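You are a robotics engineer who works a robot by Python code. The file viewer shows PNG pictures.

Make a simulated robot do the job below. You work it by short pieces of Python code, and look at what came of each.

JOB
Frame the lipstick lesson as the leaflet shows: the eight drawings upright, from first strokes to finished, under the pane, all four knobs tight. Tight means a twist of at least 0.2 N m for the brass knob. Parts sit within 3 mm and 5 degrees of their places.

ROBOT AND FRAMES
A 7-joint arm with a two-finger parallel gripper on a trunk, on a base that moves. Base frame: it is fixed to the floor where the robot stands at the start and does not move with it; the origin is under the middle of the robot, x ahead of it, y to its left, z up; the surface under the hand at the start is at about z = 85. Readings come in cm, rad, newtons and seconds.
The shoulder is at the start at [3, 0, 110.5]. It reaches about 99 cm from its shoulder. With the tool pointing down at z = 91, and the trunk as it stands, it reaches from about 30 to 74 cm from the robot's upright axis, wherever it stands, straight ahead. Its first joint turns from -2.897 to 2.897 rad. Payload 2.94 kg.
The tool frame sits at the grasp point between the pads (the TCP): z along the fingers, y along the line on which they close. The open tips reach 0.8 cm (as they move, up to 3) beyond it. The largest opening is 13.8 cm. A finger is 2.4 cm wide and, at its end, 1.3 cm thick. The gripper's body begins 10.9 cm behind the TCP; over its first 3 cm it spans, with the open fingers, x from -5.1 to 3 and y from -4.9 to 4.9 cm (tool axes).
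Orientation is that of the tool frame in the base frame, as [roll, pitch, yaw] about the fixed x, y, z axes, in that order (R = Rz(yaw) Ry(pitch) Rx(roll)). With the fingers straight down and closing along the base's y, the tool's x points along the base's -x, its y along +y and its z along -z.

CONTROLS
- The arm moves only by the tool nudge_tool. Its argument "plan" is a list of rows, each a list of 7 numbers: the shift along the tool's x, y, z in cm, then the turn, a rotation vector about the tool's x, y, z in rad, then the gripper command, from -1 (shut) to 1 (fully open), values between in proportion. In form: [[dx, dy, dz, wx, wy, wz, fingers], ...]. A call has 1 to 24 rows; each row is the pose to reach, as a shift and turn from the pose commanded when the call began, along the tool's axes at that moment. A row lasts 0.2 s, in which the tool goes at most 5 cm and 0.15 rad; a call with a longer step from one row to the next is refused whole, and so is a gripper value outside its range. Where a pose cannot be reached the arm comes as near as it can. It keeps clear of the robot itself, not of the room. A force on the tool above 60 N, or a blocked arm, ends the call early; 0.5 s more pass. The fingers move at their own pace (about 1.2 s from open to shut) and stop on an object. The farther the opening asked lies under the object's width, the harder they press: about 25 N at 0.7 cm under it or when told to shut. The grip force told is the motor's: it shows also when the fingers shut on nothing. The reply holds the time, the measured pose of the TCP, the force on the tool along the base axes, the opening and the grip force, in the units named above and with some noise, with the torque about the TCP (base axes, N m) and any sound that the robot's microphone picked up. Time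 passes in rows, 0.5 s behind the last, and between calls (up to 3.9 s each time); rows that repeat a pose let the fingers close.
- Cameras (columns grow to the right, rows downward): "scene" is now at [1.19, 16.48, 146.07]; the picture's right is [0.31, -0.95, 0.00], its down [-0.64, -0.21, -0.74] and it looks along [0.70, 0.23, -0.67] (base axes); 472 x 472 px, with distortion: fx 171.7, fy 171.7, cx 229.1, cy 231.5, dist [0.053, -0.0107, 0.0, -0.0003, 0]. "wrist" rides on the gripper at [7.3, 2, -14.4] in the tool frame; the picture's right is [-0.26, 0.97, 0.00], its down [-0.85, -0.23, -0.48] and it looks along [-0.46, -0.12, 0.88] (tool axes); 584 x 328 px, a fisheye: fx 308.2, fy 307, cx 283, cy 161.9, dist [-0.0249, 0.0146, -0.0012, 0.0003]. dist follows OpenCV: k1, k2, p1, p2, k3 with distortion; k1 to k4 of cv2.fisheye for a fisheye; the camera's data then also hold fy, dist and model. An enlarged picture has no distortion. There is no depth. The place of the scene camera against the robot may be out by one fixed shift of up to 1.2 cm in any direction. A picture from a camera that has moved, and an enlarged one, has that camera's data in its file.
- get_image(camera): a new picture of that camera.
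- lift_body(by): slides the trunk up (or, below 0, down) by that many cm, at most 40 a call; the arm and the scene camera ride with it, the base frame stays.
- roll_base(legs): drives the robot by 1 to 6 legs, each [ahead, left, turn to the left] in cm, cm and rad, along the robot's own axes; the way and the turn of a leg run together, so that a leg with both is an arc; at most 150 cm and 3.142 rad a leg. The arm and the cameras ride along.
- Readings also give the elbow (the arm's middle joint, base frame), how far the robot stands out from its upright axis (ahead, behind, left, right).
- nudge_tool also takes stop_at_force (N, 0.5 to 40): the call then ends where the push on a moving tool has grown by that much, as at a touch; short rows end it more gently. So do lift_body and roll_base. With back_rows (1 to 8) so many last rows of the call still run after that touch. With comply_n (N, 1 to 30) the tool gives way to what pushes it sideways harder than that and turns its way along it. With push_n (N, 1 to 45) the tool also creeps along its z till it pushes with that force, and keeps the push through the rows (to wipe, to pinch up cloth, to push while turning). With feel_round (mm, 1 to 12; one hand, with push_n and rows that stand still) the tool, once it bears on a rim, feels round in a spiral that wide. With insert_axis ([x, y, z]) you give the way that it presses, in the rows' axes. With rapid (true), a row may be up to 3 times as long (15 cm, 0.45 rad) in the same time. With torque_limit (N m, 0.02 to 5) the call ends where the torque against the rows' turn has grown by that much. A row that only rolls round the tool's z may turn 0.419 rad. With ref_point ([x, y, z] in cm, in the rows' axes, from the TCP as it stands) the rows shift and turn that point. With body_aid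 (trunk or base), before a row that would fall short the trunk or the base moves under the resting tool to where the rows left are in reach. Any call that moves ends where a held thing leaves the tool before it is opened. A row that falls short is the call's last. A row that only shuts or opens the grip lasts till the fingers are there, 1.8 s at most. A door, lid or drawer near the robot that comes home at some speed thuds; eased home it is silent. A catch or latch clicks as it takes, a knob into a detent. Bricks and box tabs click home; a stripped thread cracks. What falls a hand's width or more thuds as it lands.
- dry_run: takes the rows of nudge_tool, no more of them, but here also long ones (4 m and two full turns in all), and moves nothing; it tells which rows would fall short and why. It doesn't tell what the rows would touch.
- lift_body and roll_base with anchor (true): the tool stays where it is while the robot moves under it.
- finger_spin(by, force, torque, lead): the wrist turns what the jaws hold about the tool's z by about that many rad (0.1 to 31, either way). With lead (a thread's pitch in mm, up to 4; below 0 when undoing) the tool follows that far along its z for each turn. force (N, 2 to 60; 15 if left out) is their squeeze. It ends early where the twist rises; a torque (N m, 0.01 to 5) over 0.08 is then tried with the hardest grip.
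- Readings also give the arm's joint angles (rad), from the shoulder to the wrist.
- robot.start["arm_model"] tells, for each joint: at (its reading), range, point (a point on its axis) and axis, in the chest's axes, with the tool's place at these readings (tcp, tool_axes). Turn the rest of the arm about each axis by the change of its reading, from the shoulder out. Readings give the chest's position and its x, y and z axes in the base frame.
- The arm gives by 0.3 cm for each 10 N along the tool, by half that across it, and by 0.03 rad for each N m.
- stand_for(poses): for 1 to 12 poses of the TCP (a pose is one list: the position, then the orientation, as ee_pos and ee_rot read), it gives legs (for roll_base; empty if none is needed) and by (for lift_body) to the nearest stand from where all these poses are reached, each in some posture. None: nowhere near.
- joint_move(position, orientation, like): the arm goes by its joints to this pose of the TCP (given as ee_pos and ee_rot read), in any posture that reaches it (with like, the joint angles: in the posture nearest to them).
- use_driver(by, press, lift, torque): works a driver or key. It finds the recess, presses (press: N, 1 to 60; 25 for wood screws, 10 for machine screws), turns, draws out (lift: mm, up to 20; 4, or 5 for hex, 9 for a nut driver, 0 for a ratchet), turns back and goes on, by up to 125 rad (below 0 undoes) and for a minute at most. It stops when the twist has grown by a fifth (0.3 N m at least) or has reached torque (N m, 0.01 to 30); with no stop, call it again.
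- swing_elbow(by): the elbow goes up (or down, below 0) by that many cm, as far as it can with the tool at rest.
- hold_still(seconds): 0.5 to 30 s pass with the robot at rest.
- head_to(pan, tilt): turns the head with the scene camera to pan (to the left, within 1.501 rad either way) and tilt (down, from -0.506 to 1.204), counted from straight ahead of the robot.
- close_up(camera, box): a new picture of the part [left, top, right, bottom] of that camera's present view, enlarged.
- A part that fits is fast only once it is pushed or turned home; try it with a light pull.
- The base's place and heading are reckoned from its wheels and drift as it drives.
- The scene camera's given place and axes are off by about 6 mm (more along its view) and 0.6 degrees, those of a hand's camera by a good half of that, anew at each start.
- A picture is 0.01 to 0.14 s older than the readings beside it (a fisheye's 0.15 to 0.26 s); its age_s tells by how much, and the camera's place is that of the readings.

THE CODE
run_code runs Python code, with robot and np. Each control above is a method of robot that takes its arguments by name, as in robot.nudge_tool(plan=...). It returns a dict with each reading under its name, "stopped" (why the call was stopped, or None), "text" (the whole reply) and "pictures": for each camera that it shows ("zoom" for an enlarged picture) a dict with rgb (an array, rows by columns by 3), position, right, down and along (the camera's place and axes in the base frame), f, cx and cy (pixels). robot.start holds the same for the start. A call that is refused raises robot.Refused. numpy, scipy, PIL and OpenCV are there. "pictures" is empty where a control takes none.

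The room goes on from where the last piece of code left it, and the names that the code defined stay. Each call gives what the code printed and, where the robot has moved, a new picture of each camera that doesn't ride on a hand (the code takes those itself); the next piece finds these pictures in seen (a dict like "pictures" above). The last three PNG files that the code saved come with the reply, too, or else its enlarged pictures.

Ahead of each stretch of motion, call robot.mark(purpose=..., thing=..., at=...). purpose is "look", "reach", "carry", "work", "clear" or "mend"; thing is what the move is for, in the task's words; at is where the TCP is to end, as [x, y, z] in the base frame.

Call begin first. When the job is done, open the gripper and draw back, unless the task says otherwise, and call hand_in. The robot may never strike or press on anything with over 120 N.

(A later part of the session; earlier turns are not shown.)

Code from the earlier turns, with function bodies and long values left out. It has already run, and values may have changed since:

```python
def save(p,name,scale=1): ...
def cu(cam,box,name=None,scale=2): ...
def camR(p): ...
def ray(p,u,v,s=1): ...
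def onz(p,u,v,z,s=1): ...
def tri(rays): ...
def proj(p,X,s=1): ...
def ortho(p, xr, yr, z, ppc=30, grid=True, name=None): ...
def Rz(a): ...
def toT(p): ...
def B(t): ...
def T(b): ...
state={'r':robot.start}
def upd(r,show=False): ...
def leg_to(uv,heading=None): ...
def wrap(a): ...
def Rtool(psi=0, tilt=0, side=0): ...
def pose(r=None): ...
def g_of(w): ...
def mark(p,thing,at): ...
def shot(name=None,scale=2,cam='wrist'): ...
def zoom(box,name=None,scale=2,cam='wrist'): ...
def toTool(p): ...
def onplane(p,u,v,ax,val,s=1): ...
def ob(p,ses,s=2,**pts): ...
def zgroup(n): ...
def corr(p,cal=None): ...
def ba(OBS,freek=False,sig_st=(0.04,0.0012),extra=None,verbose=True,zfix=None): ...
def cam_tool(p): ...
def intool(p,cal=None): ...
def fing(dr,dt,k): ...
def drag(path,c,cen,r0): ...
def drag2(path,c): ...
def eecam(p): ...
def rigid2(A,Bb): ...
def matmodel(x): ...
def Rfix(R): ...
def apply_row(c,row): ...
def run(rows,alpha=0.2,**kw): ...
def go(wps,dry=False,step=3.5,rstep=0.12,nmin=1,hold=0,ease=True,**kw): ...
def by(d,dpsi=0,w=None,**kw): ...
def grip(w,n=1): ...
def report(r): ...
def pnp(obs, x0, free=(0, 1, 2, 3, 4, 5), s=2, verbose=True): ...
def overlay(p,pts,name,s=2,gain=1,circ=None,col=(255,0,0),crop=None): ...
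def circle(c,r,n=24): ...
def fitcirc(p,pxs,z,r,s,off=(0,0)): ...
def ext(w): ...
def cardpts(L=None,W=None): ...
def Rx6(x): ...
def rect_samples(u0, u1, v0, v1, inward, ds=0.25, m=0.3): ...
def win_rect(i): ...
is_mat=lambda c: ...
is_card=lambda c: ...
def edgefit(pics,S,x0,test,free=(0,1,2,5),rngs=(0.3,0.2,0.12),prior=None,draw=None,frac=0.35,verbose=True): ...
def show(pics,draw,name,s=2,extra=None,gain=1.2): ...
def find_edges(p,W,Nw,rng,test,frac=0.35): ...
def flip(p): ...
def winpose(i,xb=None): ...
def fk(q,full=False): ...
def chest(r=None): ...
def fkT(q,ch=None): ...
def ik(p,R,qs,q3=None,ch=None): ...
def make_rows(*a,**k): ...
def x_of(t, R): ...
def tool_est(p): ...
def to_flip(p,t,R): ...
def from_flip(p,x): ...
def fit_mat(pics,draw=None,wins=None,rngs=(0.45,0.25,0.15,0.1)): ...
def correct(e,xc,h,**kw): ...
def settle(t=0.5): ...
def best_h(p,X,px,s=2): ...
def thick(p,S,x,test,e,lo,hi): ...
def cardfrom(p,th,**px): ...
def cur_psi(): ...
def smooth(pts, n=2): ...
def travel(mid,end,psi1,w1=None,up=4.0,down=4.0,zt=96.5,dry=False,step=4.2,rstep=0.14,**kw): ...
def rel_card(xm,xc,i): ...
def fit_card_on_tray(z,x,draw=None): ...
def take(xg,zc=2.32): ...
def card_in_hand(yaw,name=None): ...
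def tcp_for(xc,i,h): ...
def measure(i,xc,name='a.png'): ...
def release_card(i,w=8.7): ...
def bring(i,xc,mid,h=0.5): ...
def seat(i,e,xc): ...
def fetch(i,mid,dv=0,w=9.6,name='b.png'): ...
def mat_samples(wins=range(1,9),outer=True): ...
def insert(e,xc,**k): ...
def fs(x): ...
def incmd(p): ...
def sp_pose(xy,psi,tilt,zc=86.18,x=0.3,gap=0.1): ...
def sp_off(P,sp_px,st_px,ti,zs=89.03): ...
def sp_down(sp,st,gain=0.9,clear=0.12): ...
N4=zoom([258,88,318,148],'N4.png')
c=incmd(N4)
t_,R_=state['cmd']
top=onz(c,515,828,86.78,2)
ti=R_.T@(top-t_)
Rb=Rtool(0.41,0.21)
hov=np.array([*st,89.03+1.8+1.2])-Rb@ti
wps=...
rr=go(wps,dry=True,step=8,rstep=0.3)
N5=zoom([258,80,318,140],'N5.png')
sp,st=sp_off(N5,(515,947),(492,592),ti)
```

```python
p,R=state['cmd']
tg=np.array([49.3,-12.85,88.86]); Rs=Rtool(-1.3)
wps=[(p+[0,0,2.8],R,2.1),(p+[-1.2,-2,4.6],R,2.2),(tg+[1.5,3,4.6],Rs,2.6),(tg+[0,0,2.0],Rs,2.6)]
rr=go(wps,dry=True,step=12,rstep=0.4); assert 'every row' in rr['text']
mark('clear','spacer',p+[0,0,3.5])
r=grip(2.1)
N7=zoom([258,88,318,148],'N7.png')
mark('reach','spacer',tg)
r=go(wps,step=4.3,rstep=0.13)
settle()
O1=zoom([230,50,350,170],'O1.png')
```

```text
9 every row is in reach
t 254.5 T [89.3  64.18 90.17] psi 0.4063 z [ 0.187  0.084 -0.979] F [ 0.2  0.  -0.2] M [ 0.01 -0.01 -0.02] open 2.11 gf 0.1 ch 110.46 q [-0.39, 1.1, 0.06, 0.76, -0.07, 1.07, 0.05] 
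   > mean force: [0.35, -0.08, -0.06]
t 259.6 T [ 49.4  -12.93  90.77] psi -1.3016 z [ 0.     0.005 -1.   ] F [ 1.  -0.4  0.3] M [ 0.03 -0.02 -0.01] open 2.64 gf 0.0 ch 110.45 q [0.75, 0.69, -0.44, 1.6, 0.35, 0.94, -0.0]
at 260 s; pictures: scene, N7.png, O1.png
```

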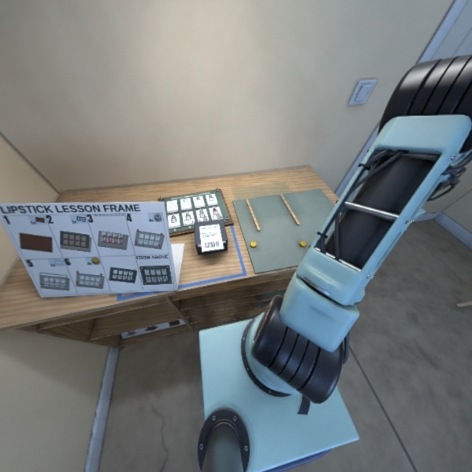

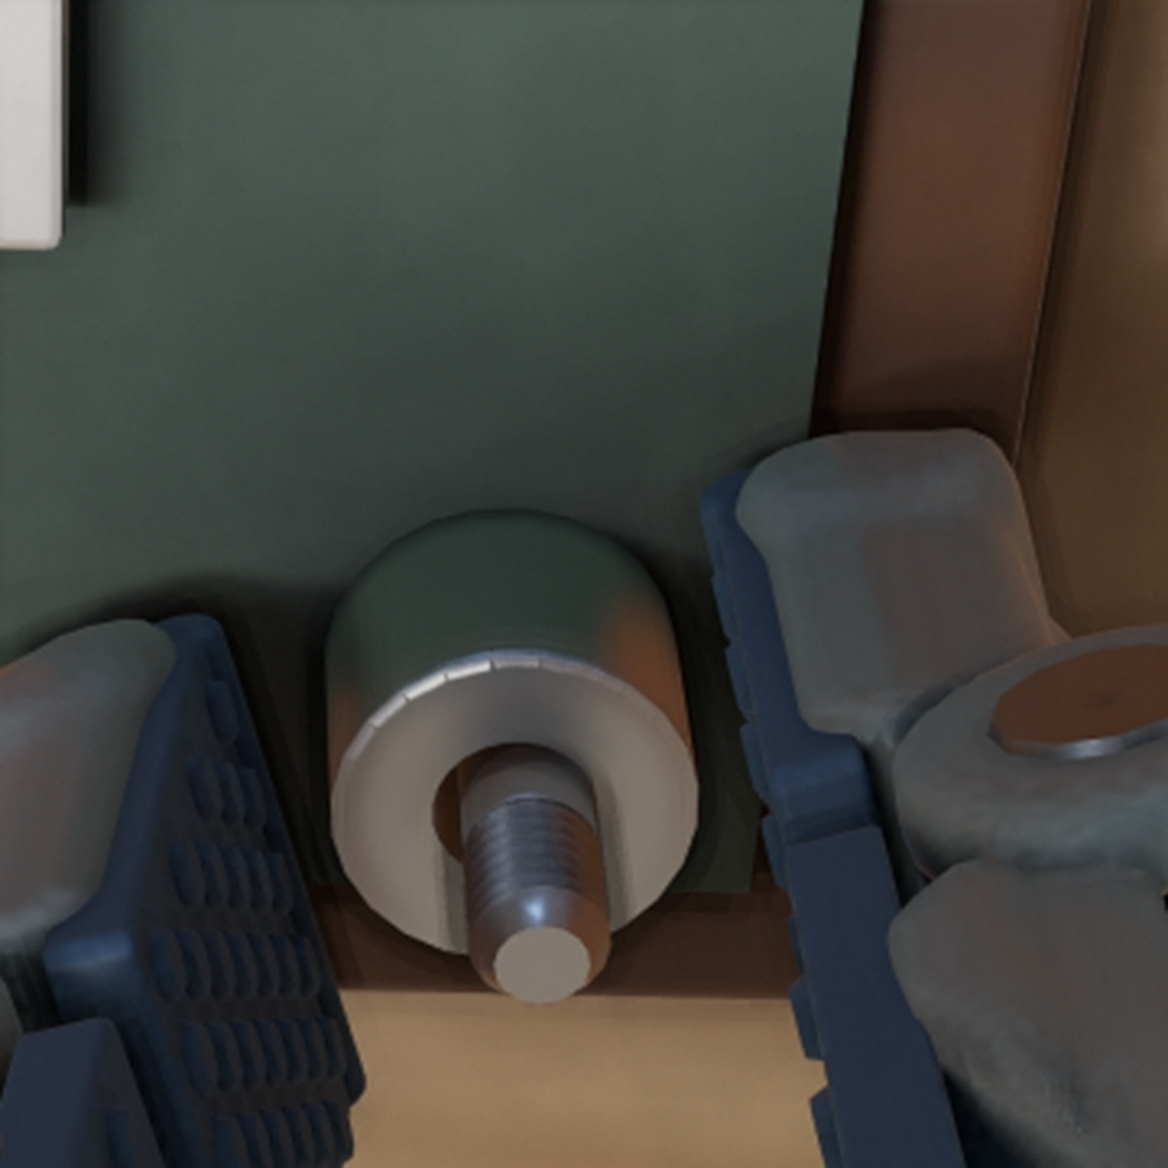

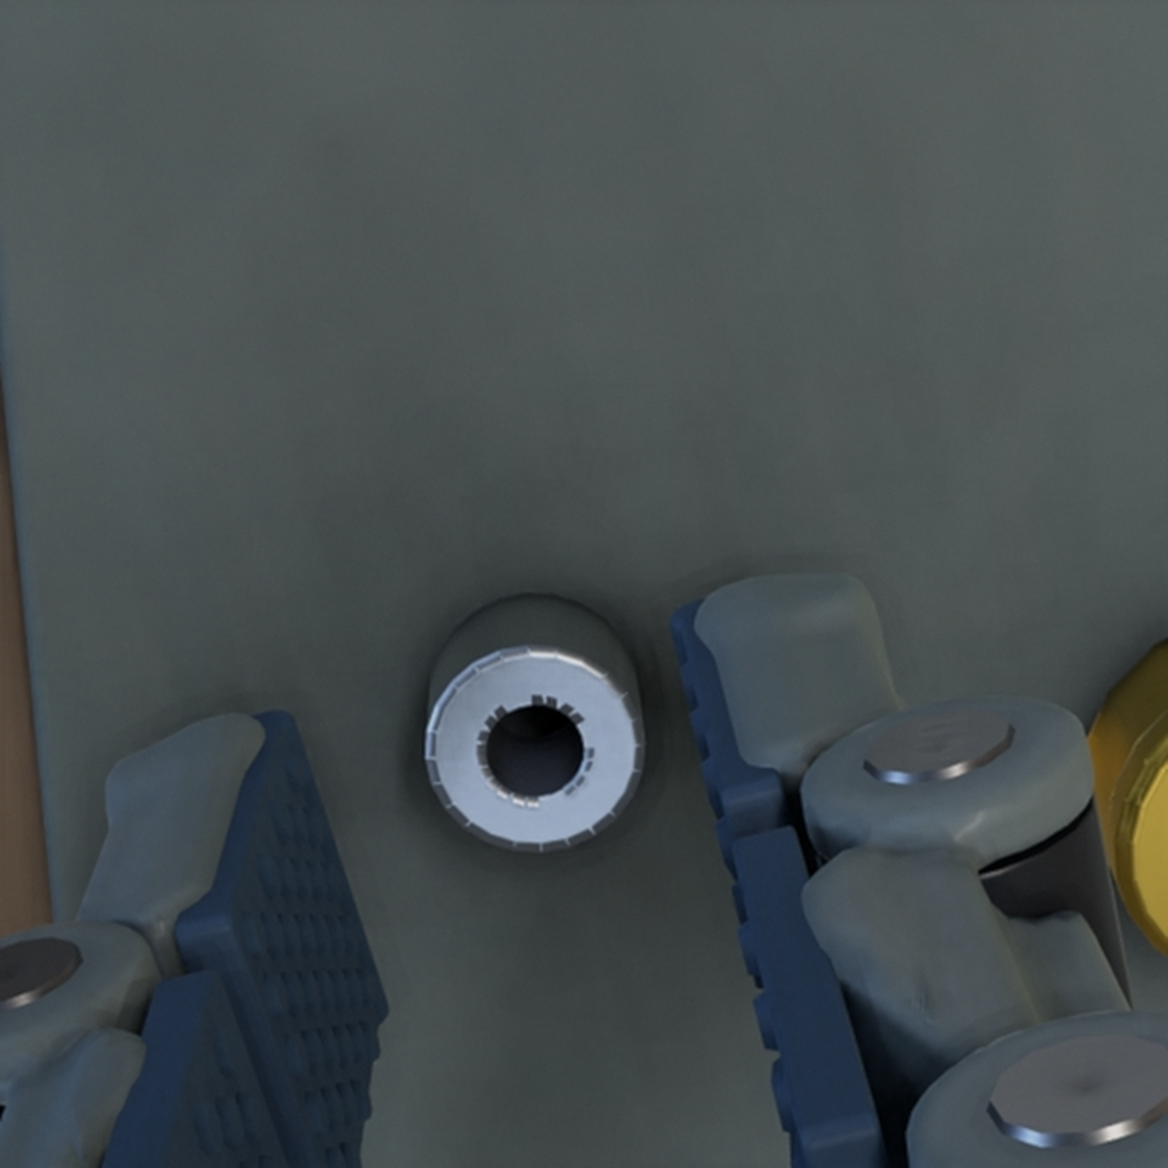

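```python
c=incmd(O1); top=onz(c,534,750,86.78,2); print(top, np.linalg.norm(onz(c,424,750,86.78,2)-onz(c,644,750,86.78,2)))
tg=np.array([top[0],top[1],88.86])
r=go([(tg+[0,0,1.2],Rs,2.4),(tg,Rs,2.1)],step=0.5,stop_at_force=3)
r=grip(0)
settle()
O2=zoom([258,88,318,148],'O2.png')
```

```text
[ 49.391 -12.799  86.78 ] 1.5999356430839822
t 261.6 T [ 49.36 -12.89  89.05] psi -1.3016 z [ 0.001  0.003 -1.   ] F [0.6 0.2 0.7] M [ 0.02  0.02 -0.01] open 2.14 gf 0.1 ch 110.45 q [0.75, 0.72, -0.43, 1.61, 0.37, 0.9, -0.01] 
t 262.4 T [ 49.36 -12.89  89.05] psi -1.3016 z [ 0.001  0.003 -1.   ] F [0.3 0.6 0. ] M [-0.03  0.02 -0.01] open 1.49 gf 25.2 ch 110.45 q [0.75, 0.72, -0.43, 1.61, 0.37, 0.9, -0.01] 
   > mean force: [0.02, -0.05, -0.04]
at 263 s; pictures: scene, O2.png
```

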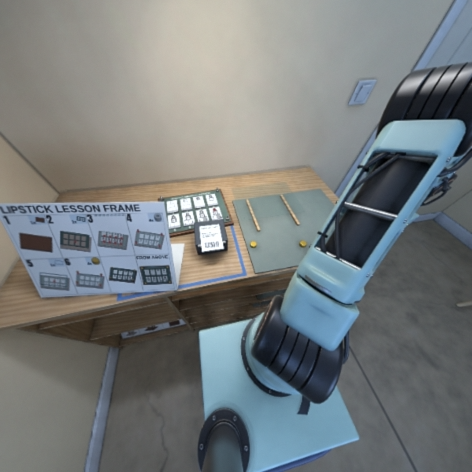

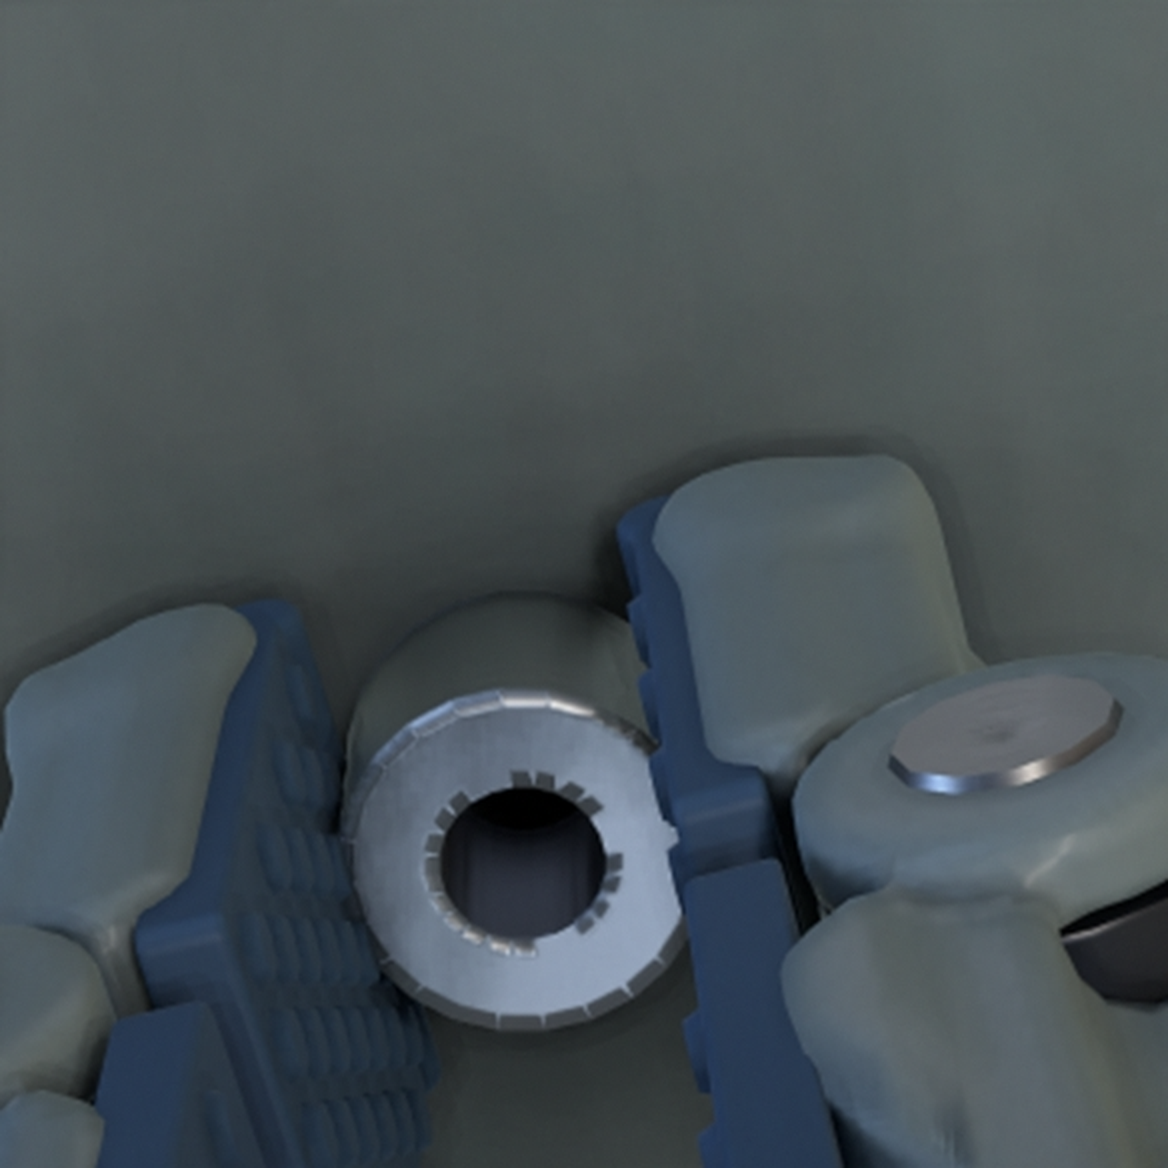

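```python
c=incmd(O2); t_,R_=state['cmd']; top=onz(c,524,862,86.78,2); ti=R_.T@(top-t_); print(ti)
Rb=Rtool(-1.49); st=np.array([69.28,62.78])
hov=np.array([*st,89.03+2.4+1.2])-Rb@ti
mark('carry','spacer',hov-[0,0,4.7])
wps=[(t_+[0,0,0.8],R_),(t_+[0.7,1.8,3.0],R_),([70,24,93.2],Rtool(-1.4)),([72.8,33,93.9],Rtool(-1.45)),([72.6,48,94.5],Rb),(hov+[0.8,-2.5,0],Rb),(hov,Rb)]
rr=go(wps,dry=True,step=8,rstep=0.3); assert 'every row' in rr['text']
r=go(wps,step=2.1)
settle()
O3=zoom([258,80,318,140],'O3.png'); shot('f.png');
```

```text
[ 0.03  -0.003  2.126]
12 every row is in reach
t 268.2 T [71.54 29.09 93.55] psi -1.4276 z [-0.    -0.001 -1.   ] F [-0.2 -0.3 -0.4] M [ 0.03 -0.01 -0.01] open 1.49 gf 24.7 ch 110.45 q [-0.21, 0.54, -0.41, 1.75, 0.26, 0.9, 1.13] 
t 271.9 T [69.31 62.82 94.63] psi -1.4876 z [ 0.001 -0.001 -1.   ] F [ 0.4 -0.9  0.1] M [ 0.01  0.02 -0.01] open 1.49 gf 24.7 ch 110.49 q [-0.8, 0.66, -0.38, 1.51, 0.27, 1.03, 1.86]
at 272 s; pictures: scene, O3.png, f.png
```

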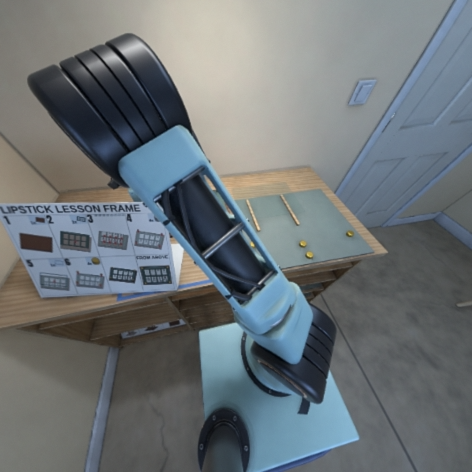

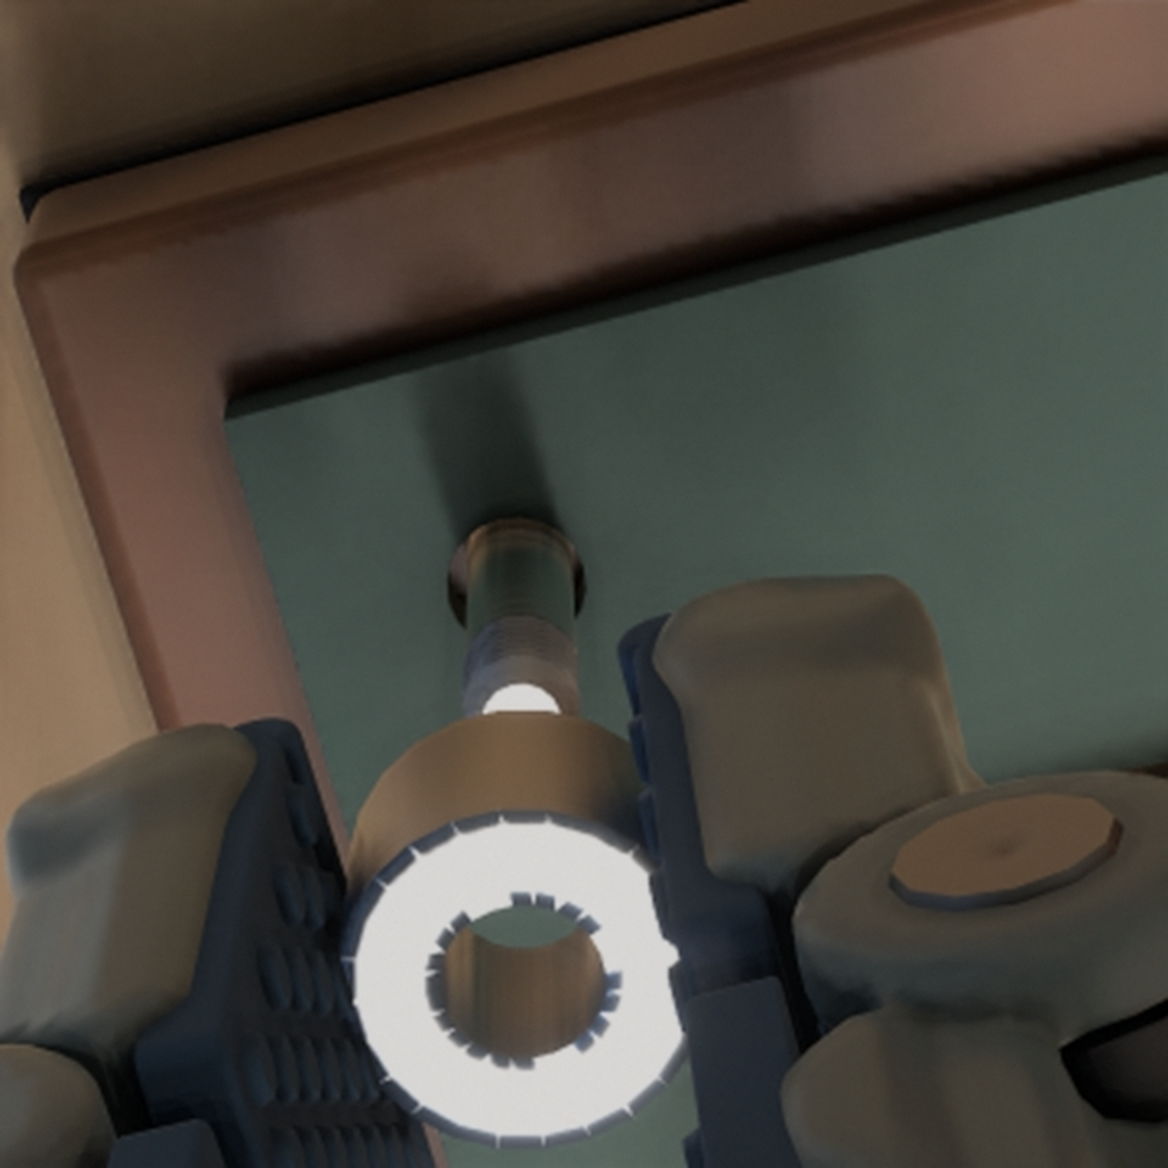

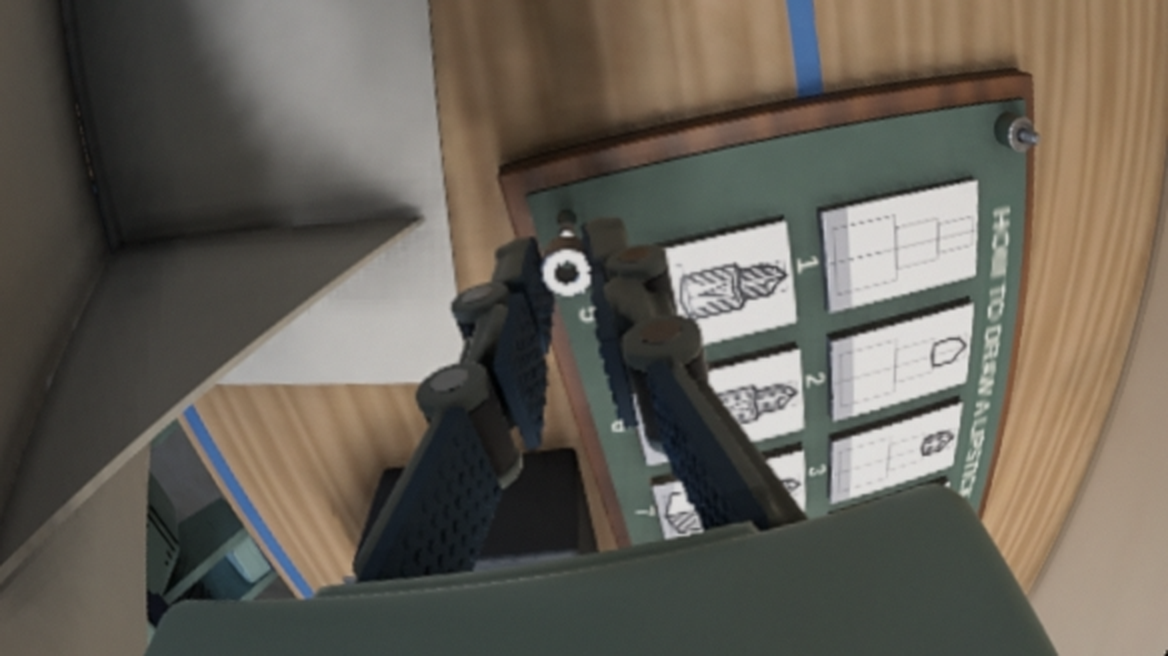

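```python
sp,st=sp_off(O3,(524,982),(521,720),ti)
```

```text
spacer [69.285 62.789 92.605] stud [69.246 62.647 89.03 ] d [-0.038 -0.142]
at 272 s; pictures: o.png
```

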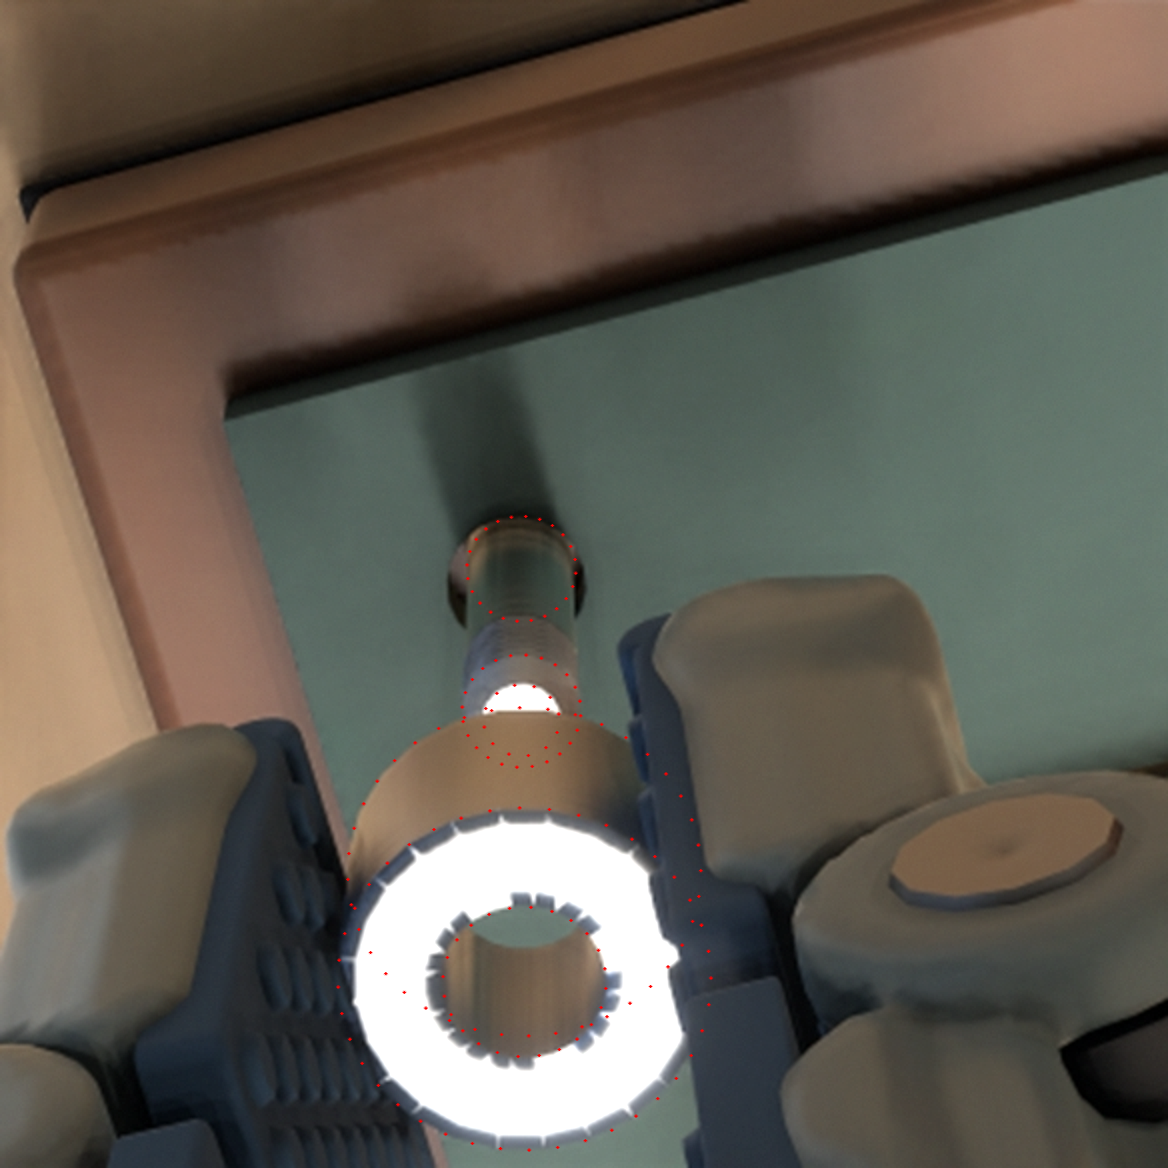

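```python
r=sp_down(sp,st)
O4=zoom([258,88,318,148],'O4.png')
```

```text
t 274.9 T [69.24 62.53 91.48] psi -1.4876 z [ 0.001 -0.001 -1.   ] F [-0.4  0.1  0.3] M [0.02 0.   0.05] open 1.49 gf 25.0 ch 110.49 q [-0.79, 0.7, -0.37, 1.54, 0.28, 0.96, 1.84] STOP
   > stopped in row 10: the force on the tool changed by as much as was asked; the commanded pose now lies on the row's line, as far along as the tool got
left 1.3643728693302961
at 275 s; pictures: scene, O4.png
```

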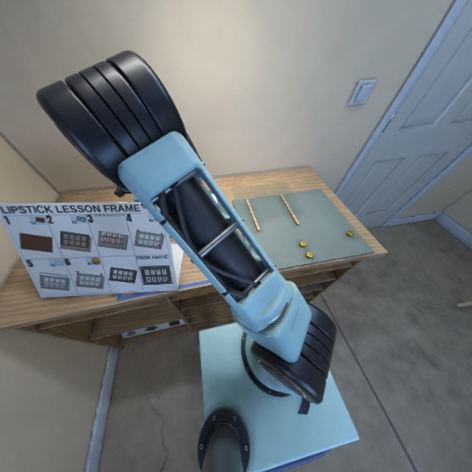

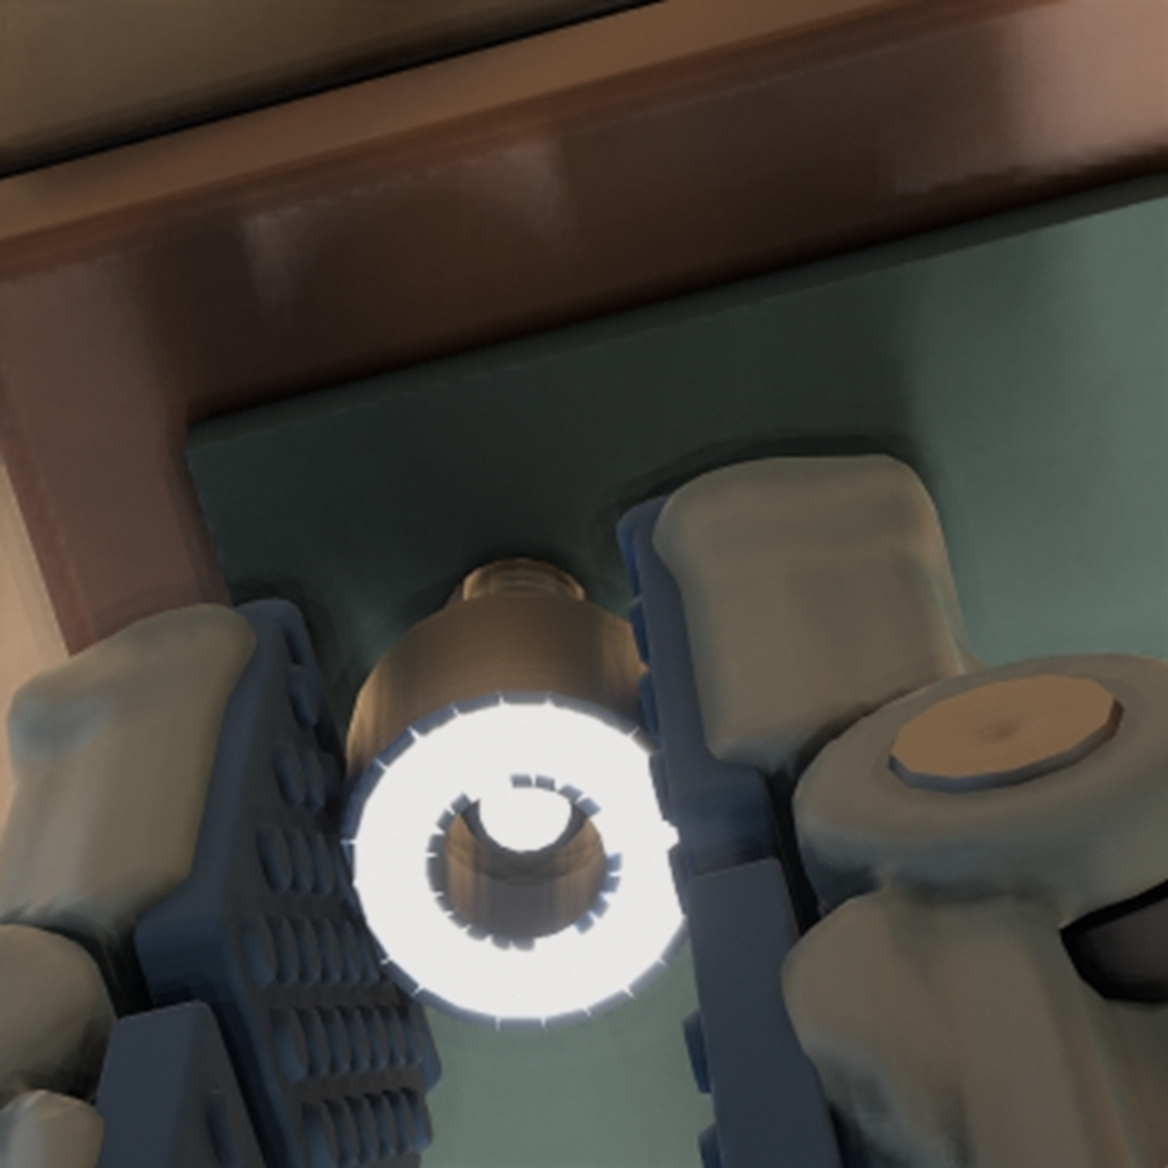

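```python
t_,R_=state['cmd']; p1=t_+R_@np.array([0.06,0,0])
r=go([(p1+[0,0,-0.05],R_),(p1+[0,0,-1.36],R_)],step=0.3,ease=False,stop_at_force=3)
O5=zoom([258,88,318,148],'O5.png')
```

```text
t 275.9 T [69.25 62.7  91.46] psi -1.4876 z [ 0.001 -0.001 -1.   ] F [-0.2 -0.9 -0.5] M [ 0.03 -0.02  0.01] open 1.49 gf 25.1 ch 110.48 q [-0.79, 0.7, -0.37, 1.54, 0.28, 0.96, 1.84] STOP
   > stopped in row 2: the force on the tool changed by as much as was asked; the commanded pose now lies on the row's line, as far along as the tool got
at 276 s; pictures: scene, O5.png
```

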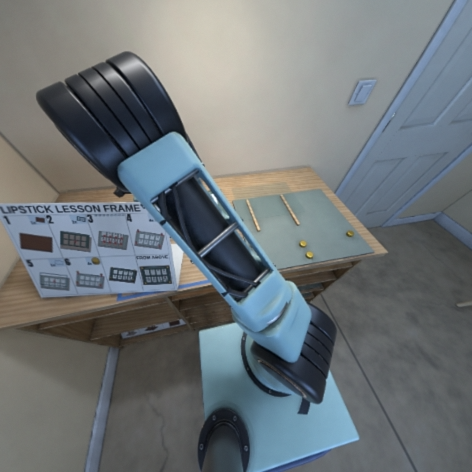

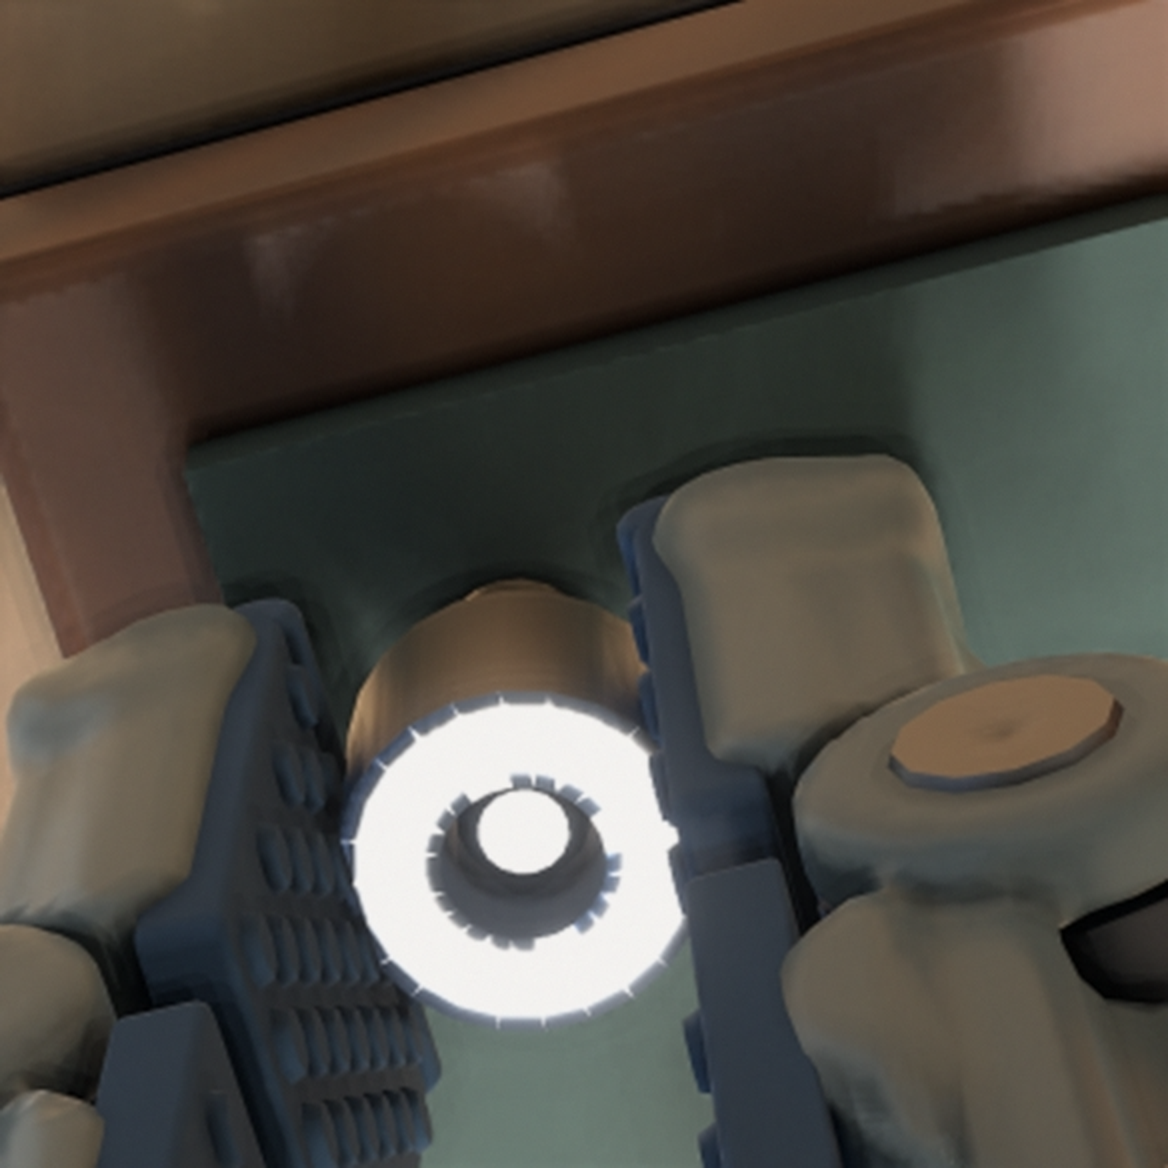

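```python
print(state['r']['text'])
S=zoom([100,150,260,310],'S.png',cam='scene')
f=shot('f.png')
```

```text
time_s: 275.9
ee_pos: [46.5, 81.02, 91.46]
ee_rot: [3.141, 0.001, 1.968]
ft_force: [0.1, -0.9, -0.5]
ft_torque: [0.03, -0.01, 0.01]
opening: 1.49
gripper_force: 25.1
joint angles: [-0.791, 0.698, -0.367, 1.536, 0.284, 0.96, 1.84]
elbow: [22.96, 61.15, 135.79]
joints allow a turn about the tool's z of: [1.571, -5.76]
trunk travel left (down, up): [-32.5, 12.8]
robot x, y, heading: [7.84, 38.27, 0.325]
stands out: [55.3, 28.3, 38.2, 28.3]
chest position: [7.81, 37.92, 110.48]
chest axes: [[0.9474, 0.3201, 0.0], [-0.3201, 0.9474, 0.0], [0.0, 0.0, 1.0]]
head pan, tilt: [-0.199, 0.899]
stopped in row 2: the force on the tool changed by as much as was asked; the commanded pose now lies on the row's line, as far along as the tool got
at 276 s; pictures: S.png, f.png
```

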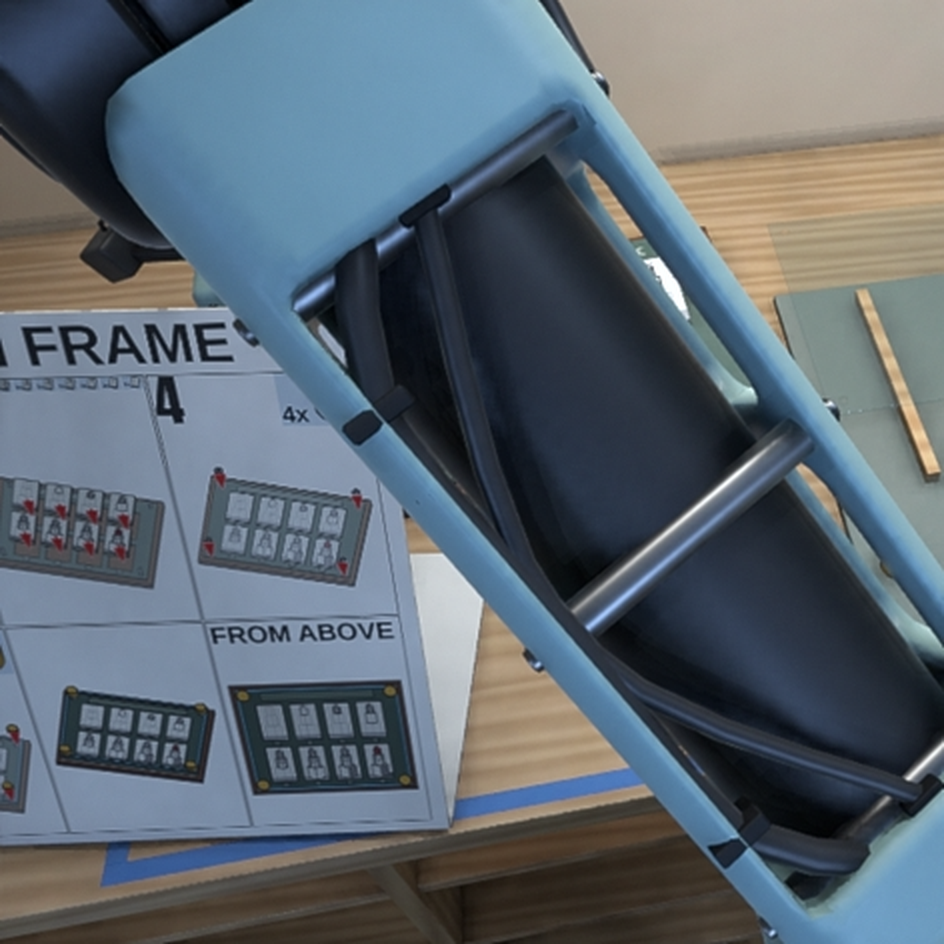

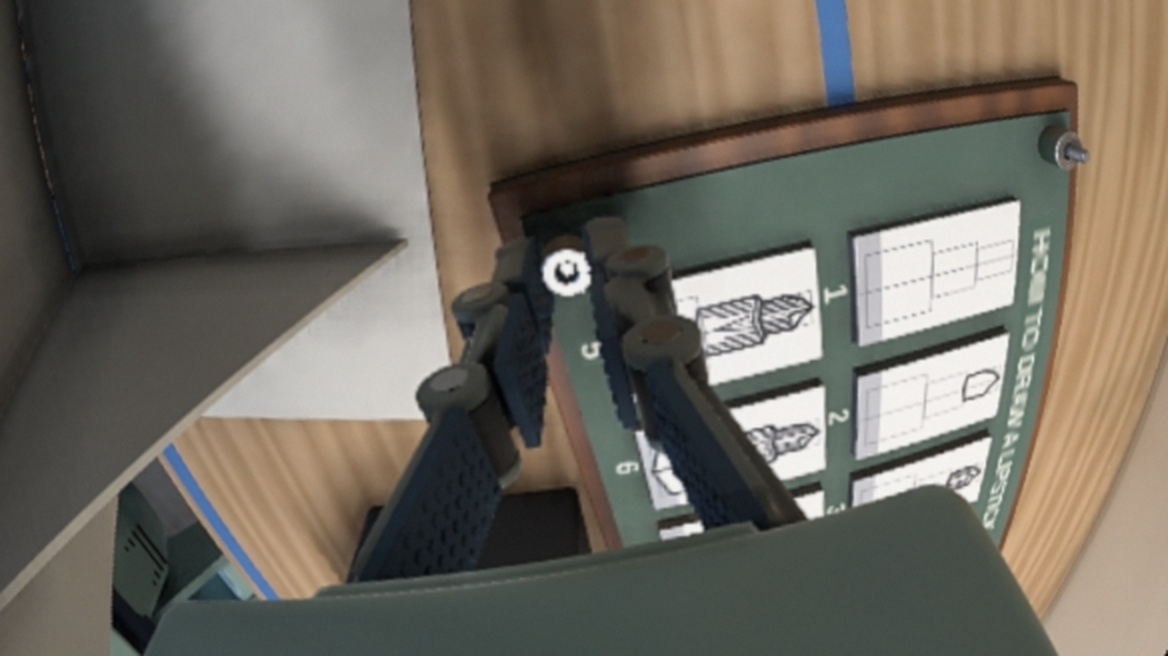

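```python
t_,R_=state['cmd']
r=go([([t_[0],t_[1],90.12],R_)],step=0.25,ease=False,stop_at_force=4)
O6=zoom([258,88,318,148],'O6.png')
```

```text
t 277.6 T [69.28 62.69 90.11] psi -1.4876 z [ 0.001 -0.001 -1.   ] F [ 0.4 -0.  -0.5] M [ 0.    0.01 -0.02] open 1.49 gf 25.1 ch 110.49 q [-0.79, 0.72, -0.36, 1.54, 0.29, 0.93, 1.83]
at 278 s; pictures: scene, O6.png
```

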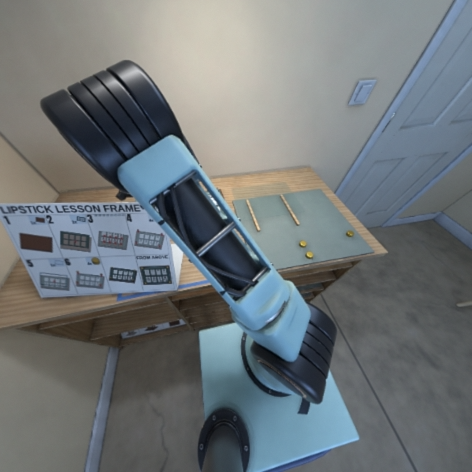

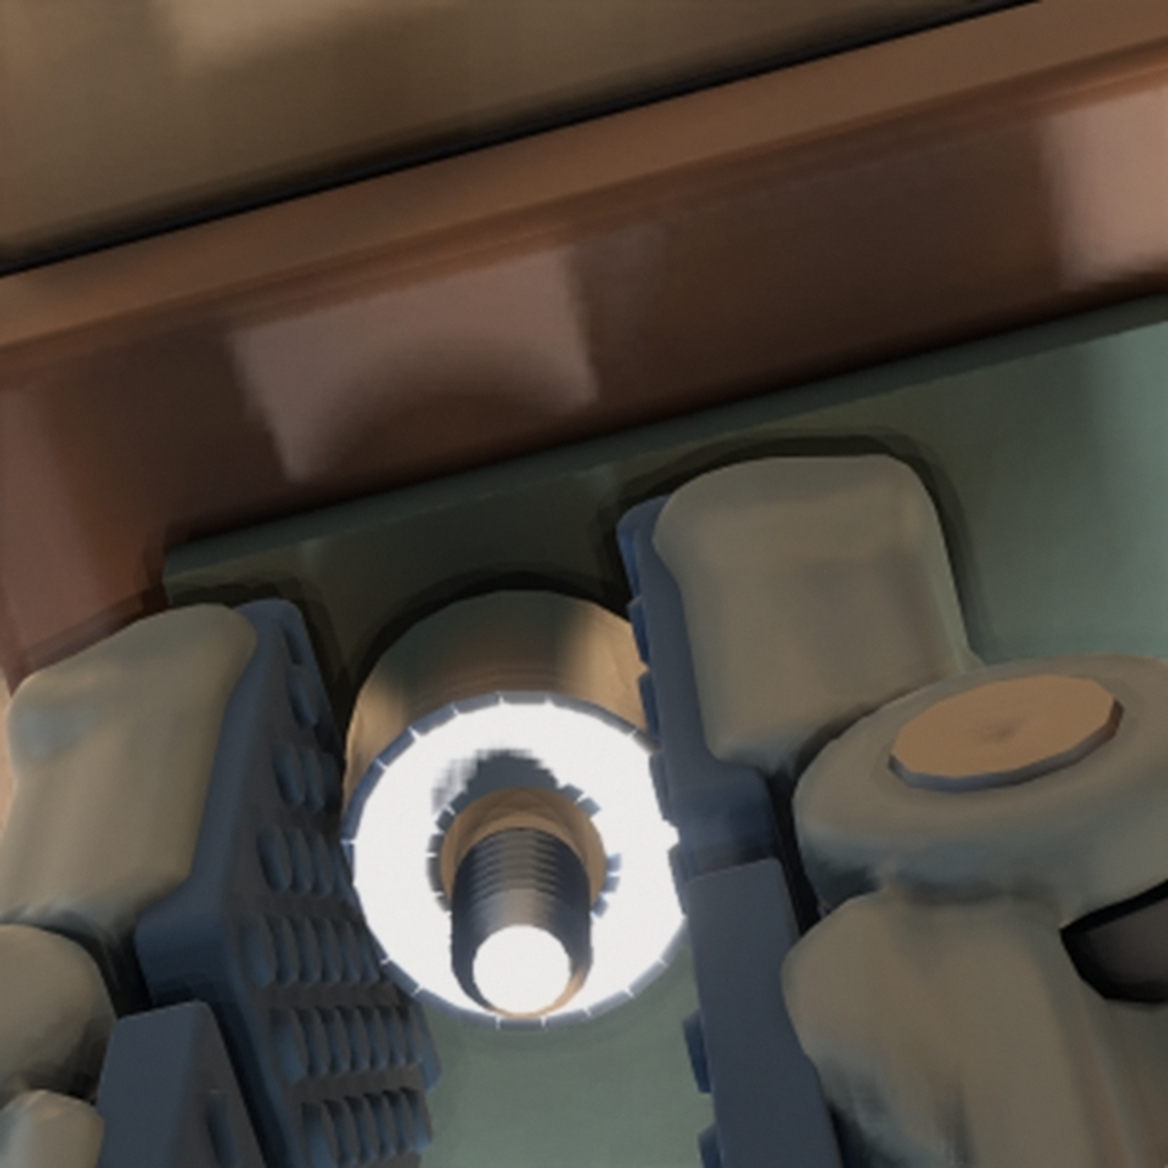

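```python
p,R=state['cmd']
mark('clear','spacer',p+[0,0,3.5])
r=grip(2.1)
O7=zoom([258,88,318,148],'O7.png')
Rs=Rtool(-np.pi/2); tg=np.array([80.85,31.2,90.28])
mark('reach','pane',tg)
r=go([(p+[0,0,2.7],R,2.1),(p+[1.2,-1.5,4.4],R,2.3),(tg+[-1,3,4.5],Rs,4.5),(tg+[0,0,2.5],Rs,4.5)],step=4.0)
settle()
P1=shot('P1.png')
```

```text
t 278.2 T [69.28 62.68 90.14] psi -1.4876 z [ 0.001 -0.001 -1.   ] F [-0.5 -0.5  0.1] M [ 0.02 -0.02  0.  ] open 2.12 gf 0.0 ch 110.49 q [-0.79, 0.72, -0.36, 1.54, 0.29, 0.93, 1.83] 
   > mean force: [0.07, -0.07, 0.1]
t 280.9 T [80.93 31.35 92.91] psi -1.5666 z [-0.001  0.001 -1.   ] F [-0.2 -0.8 -0.2] M [-0.02  0.01 -0.02] open 4.51 gf 0.0 ch 110.49 q [-0.2, 0.78, -0.41, 1.36, 0.32, 1.08, 1.32]
at 281 s; pictures: scene, O7.png, P1.png
```

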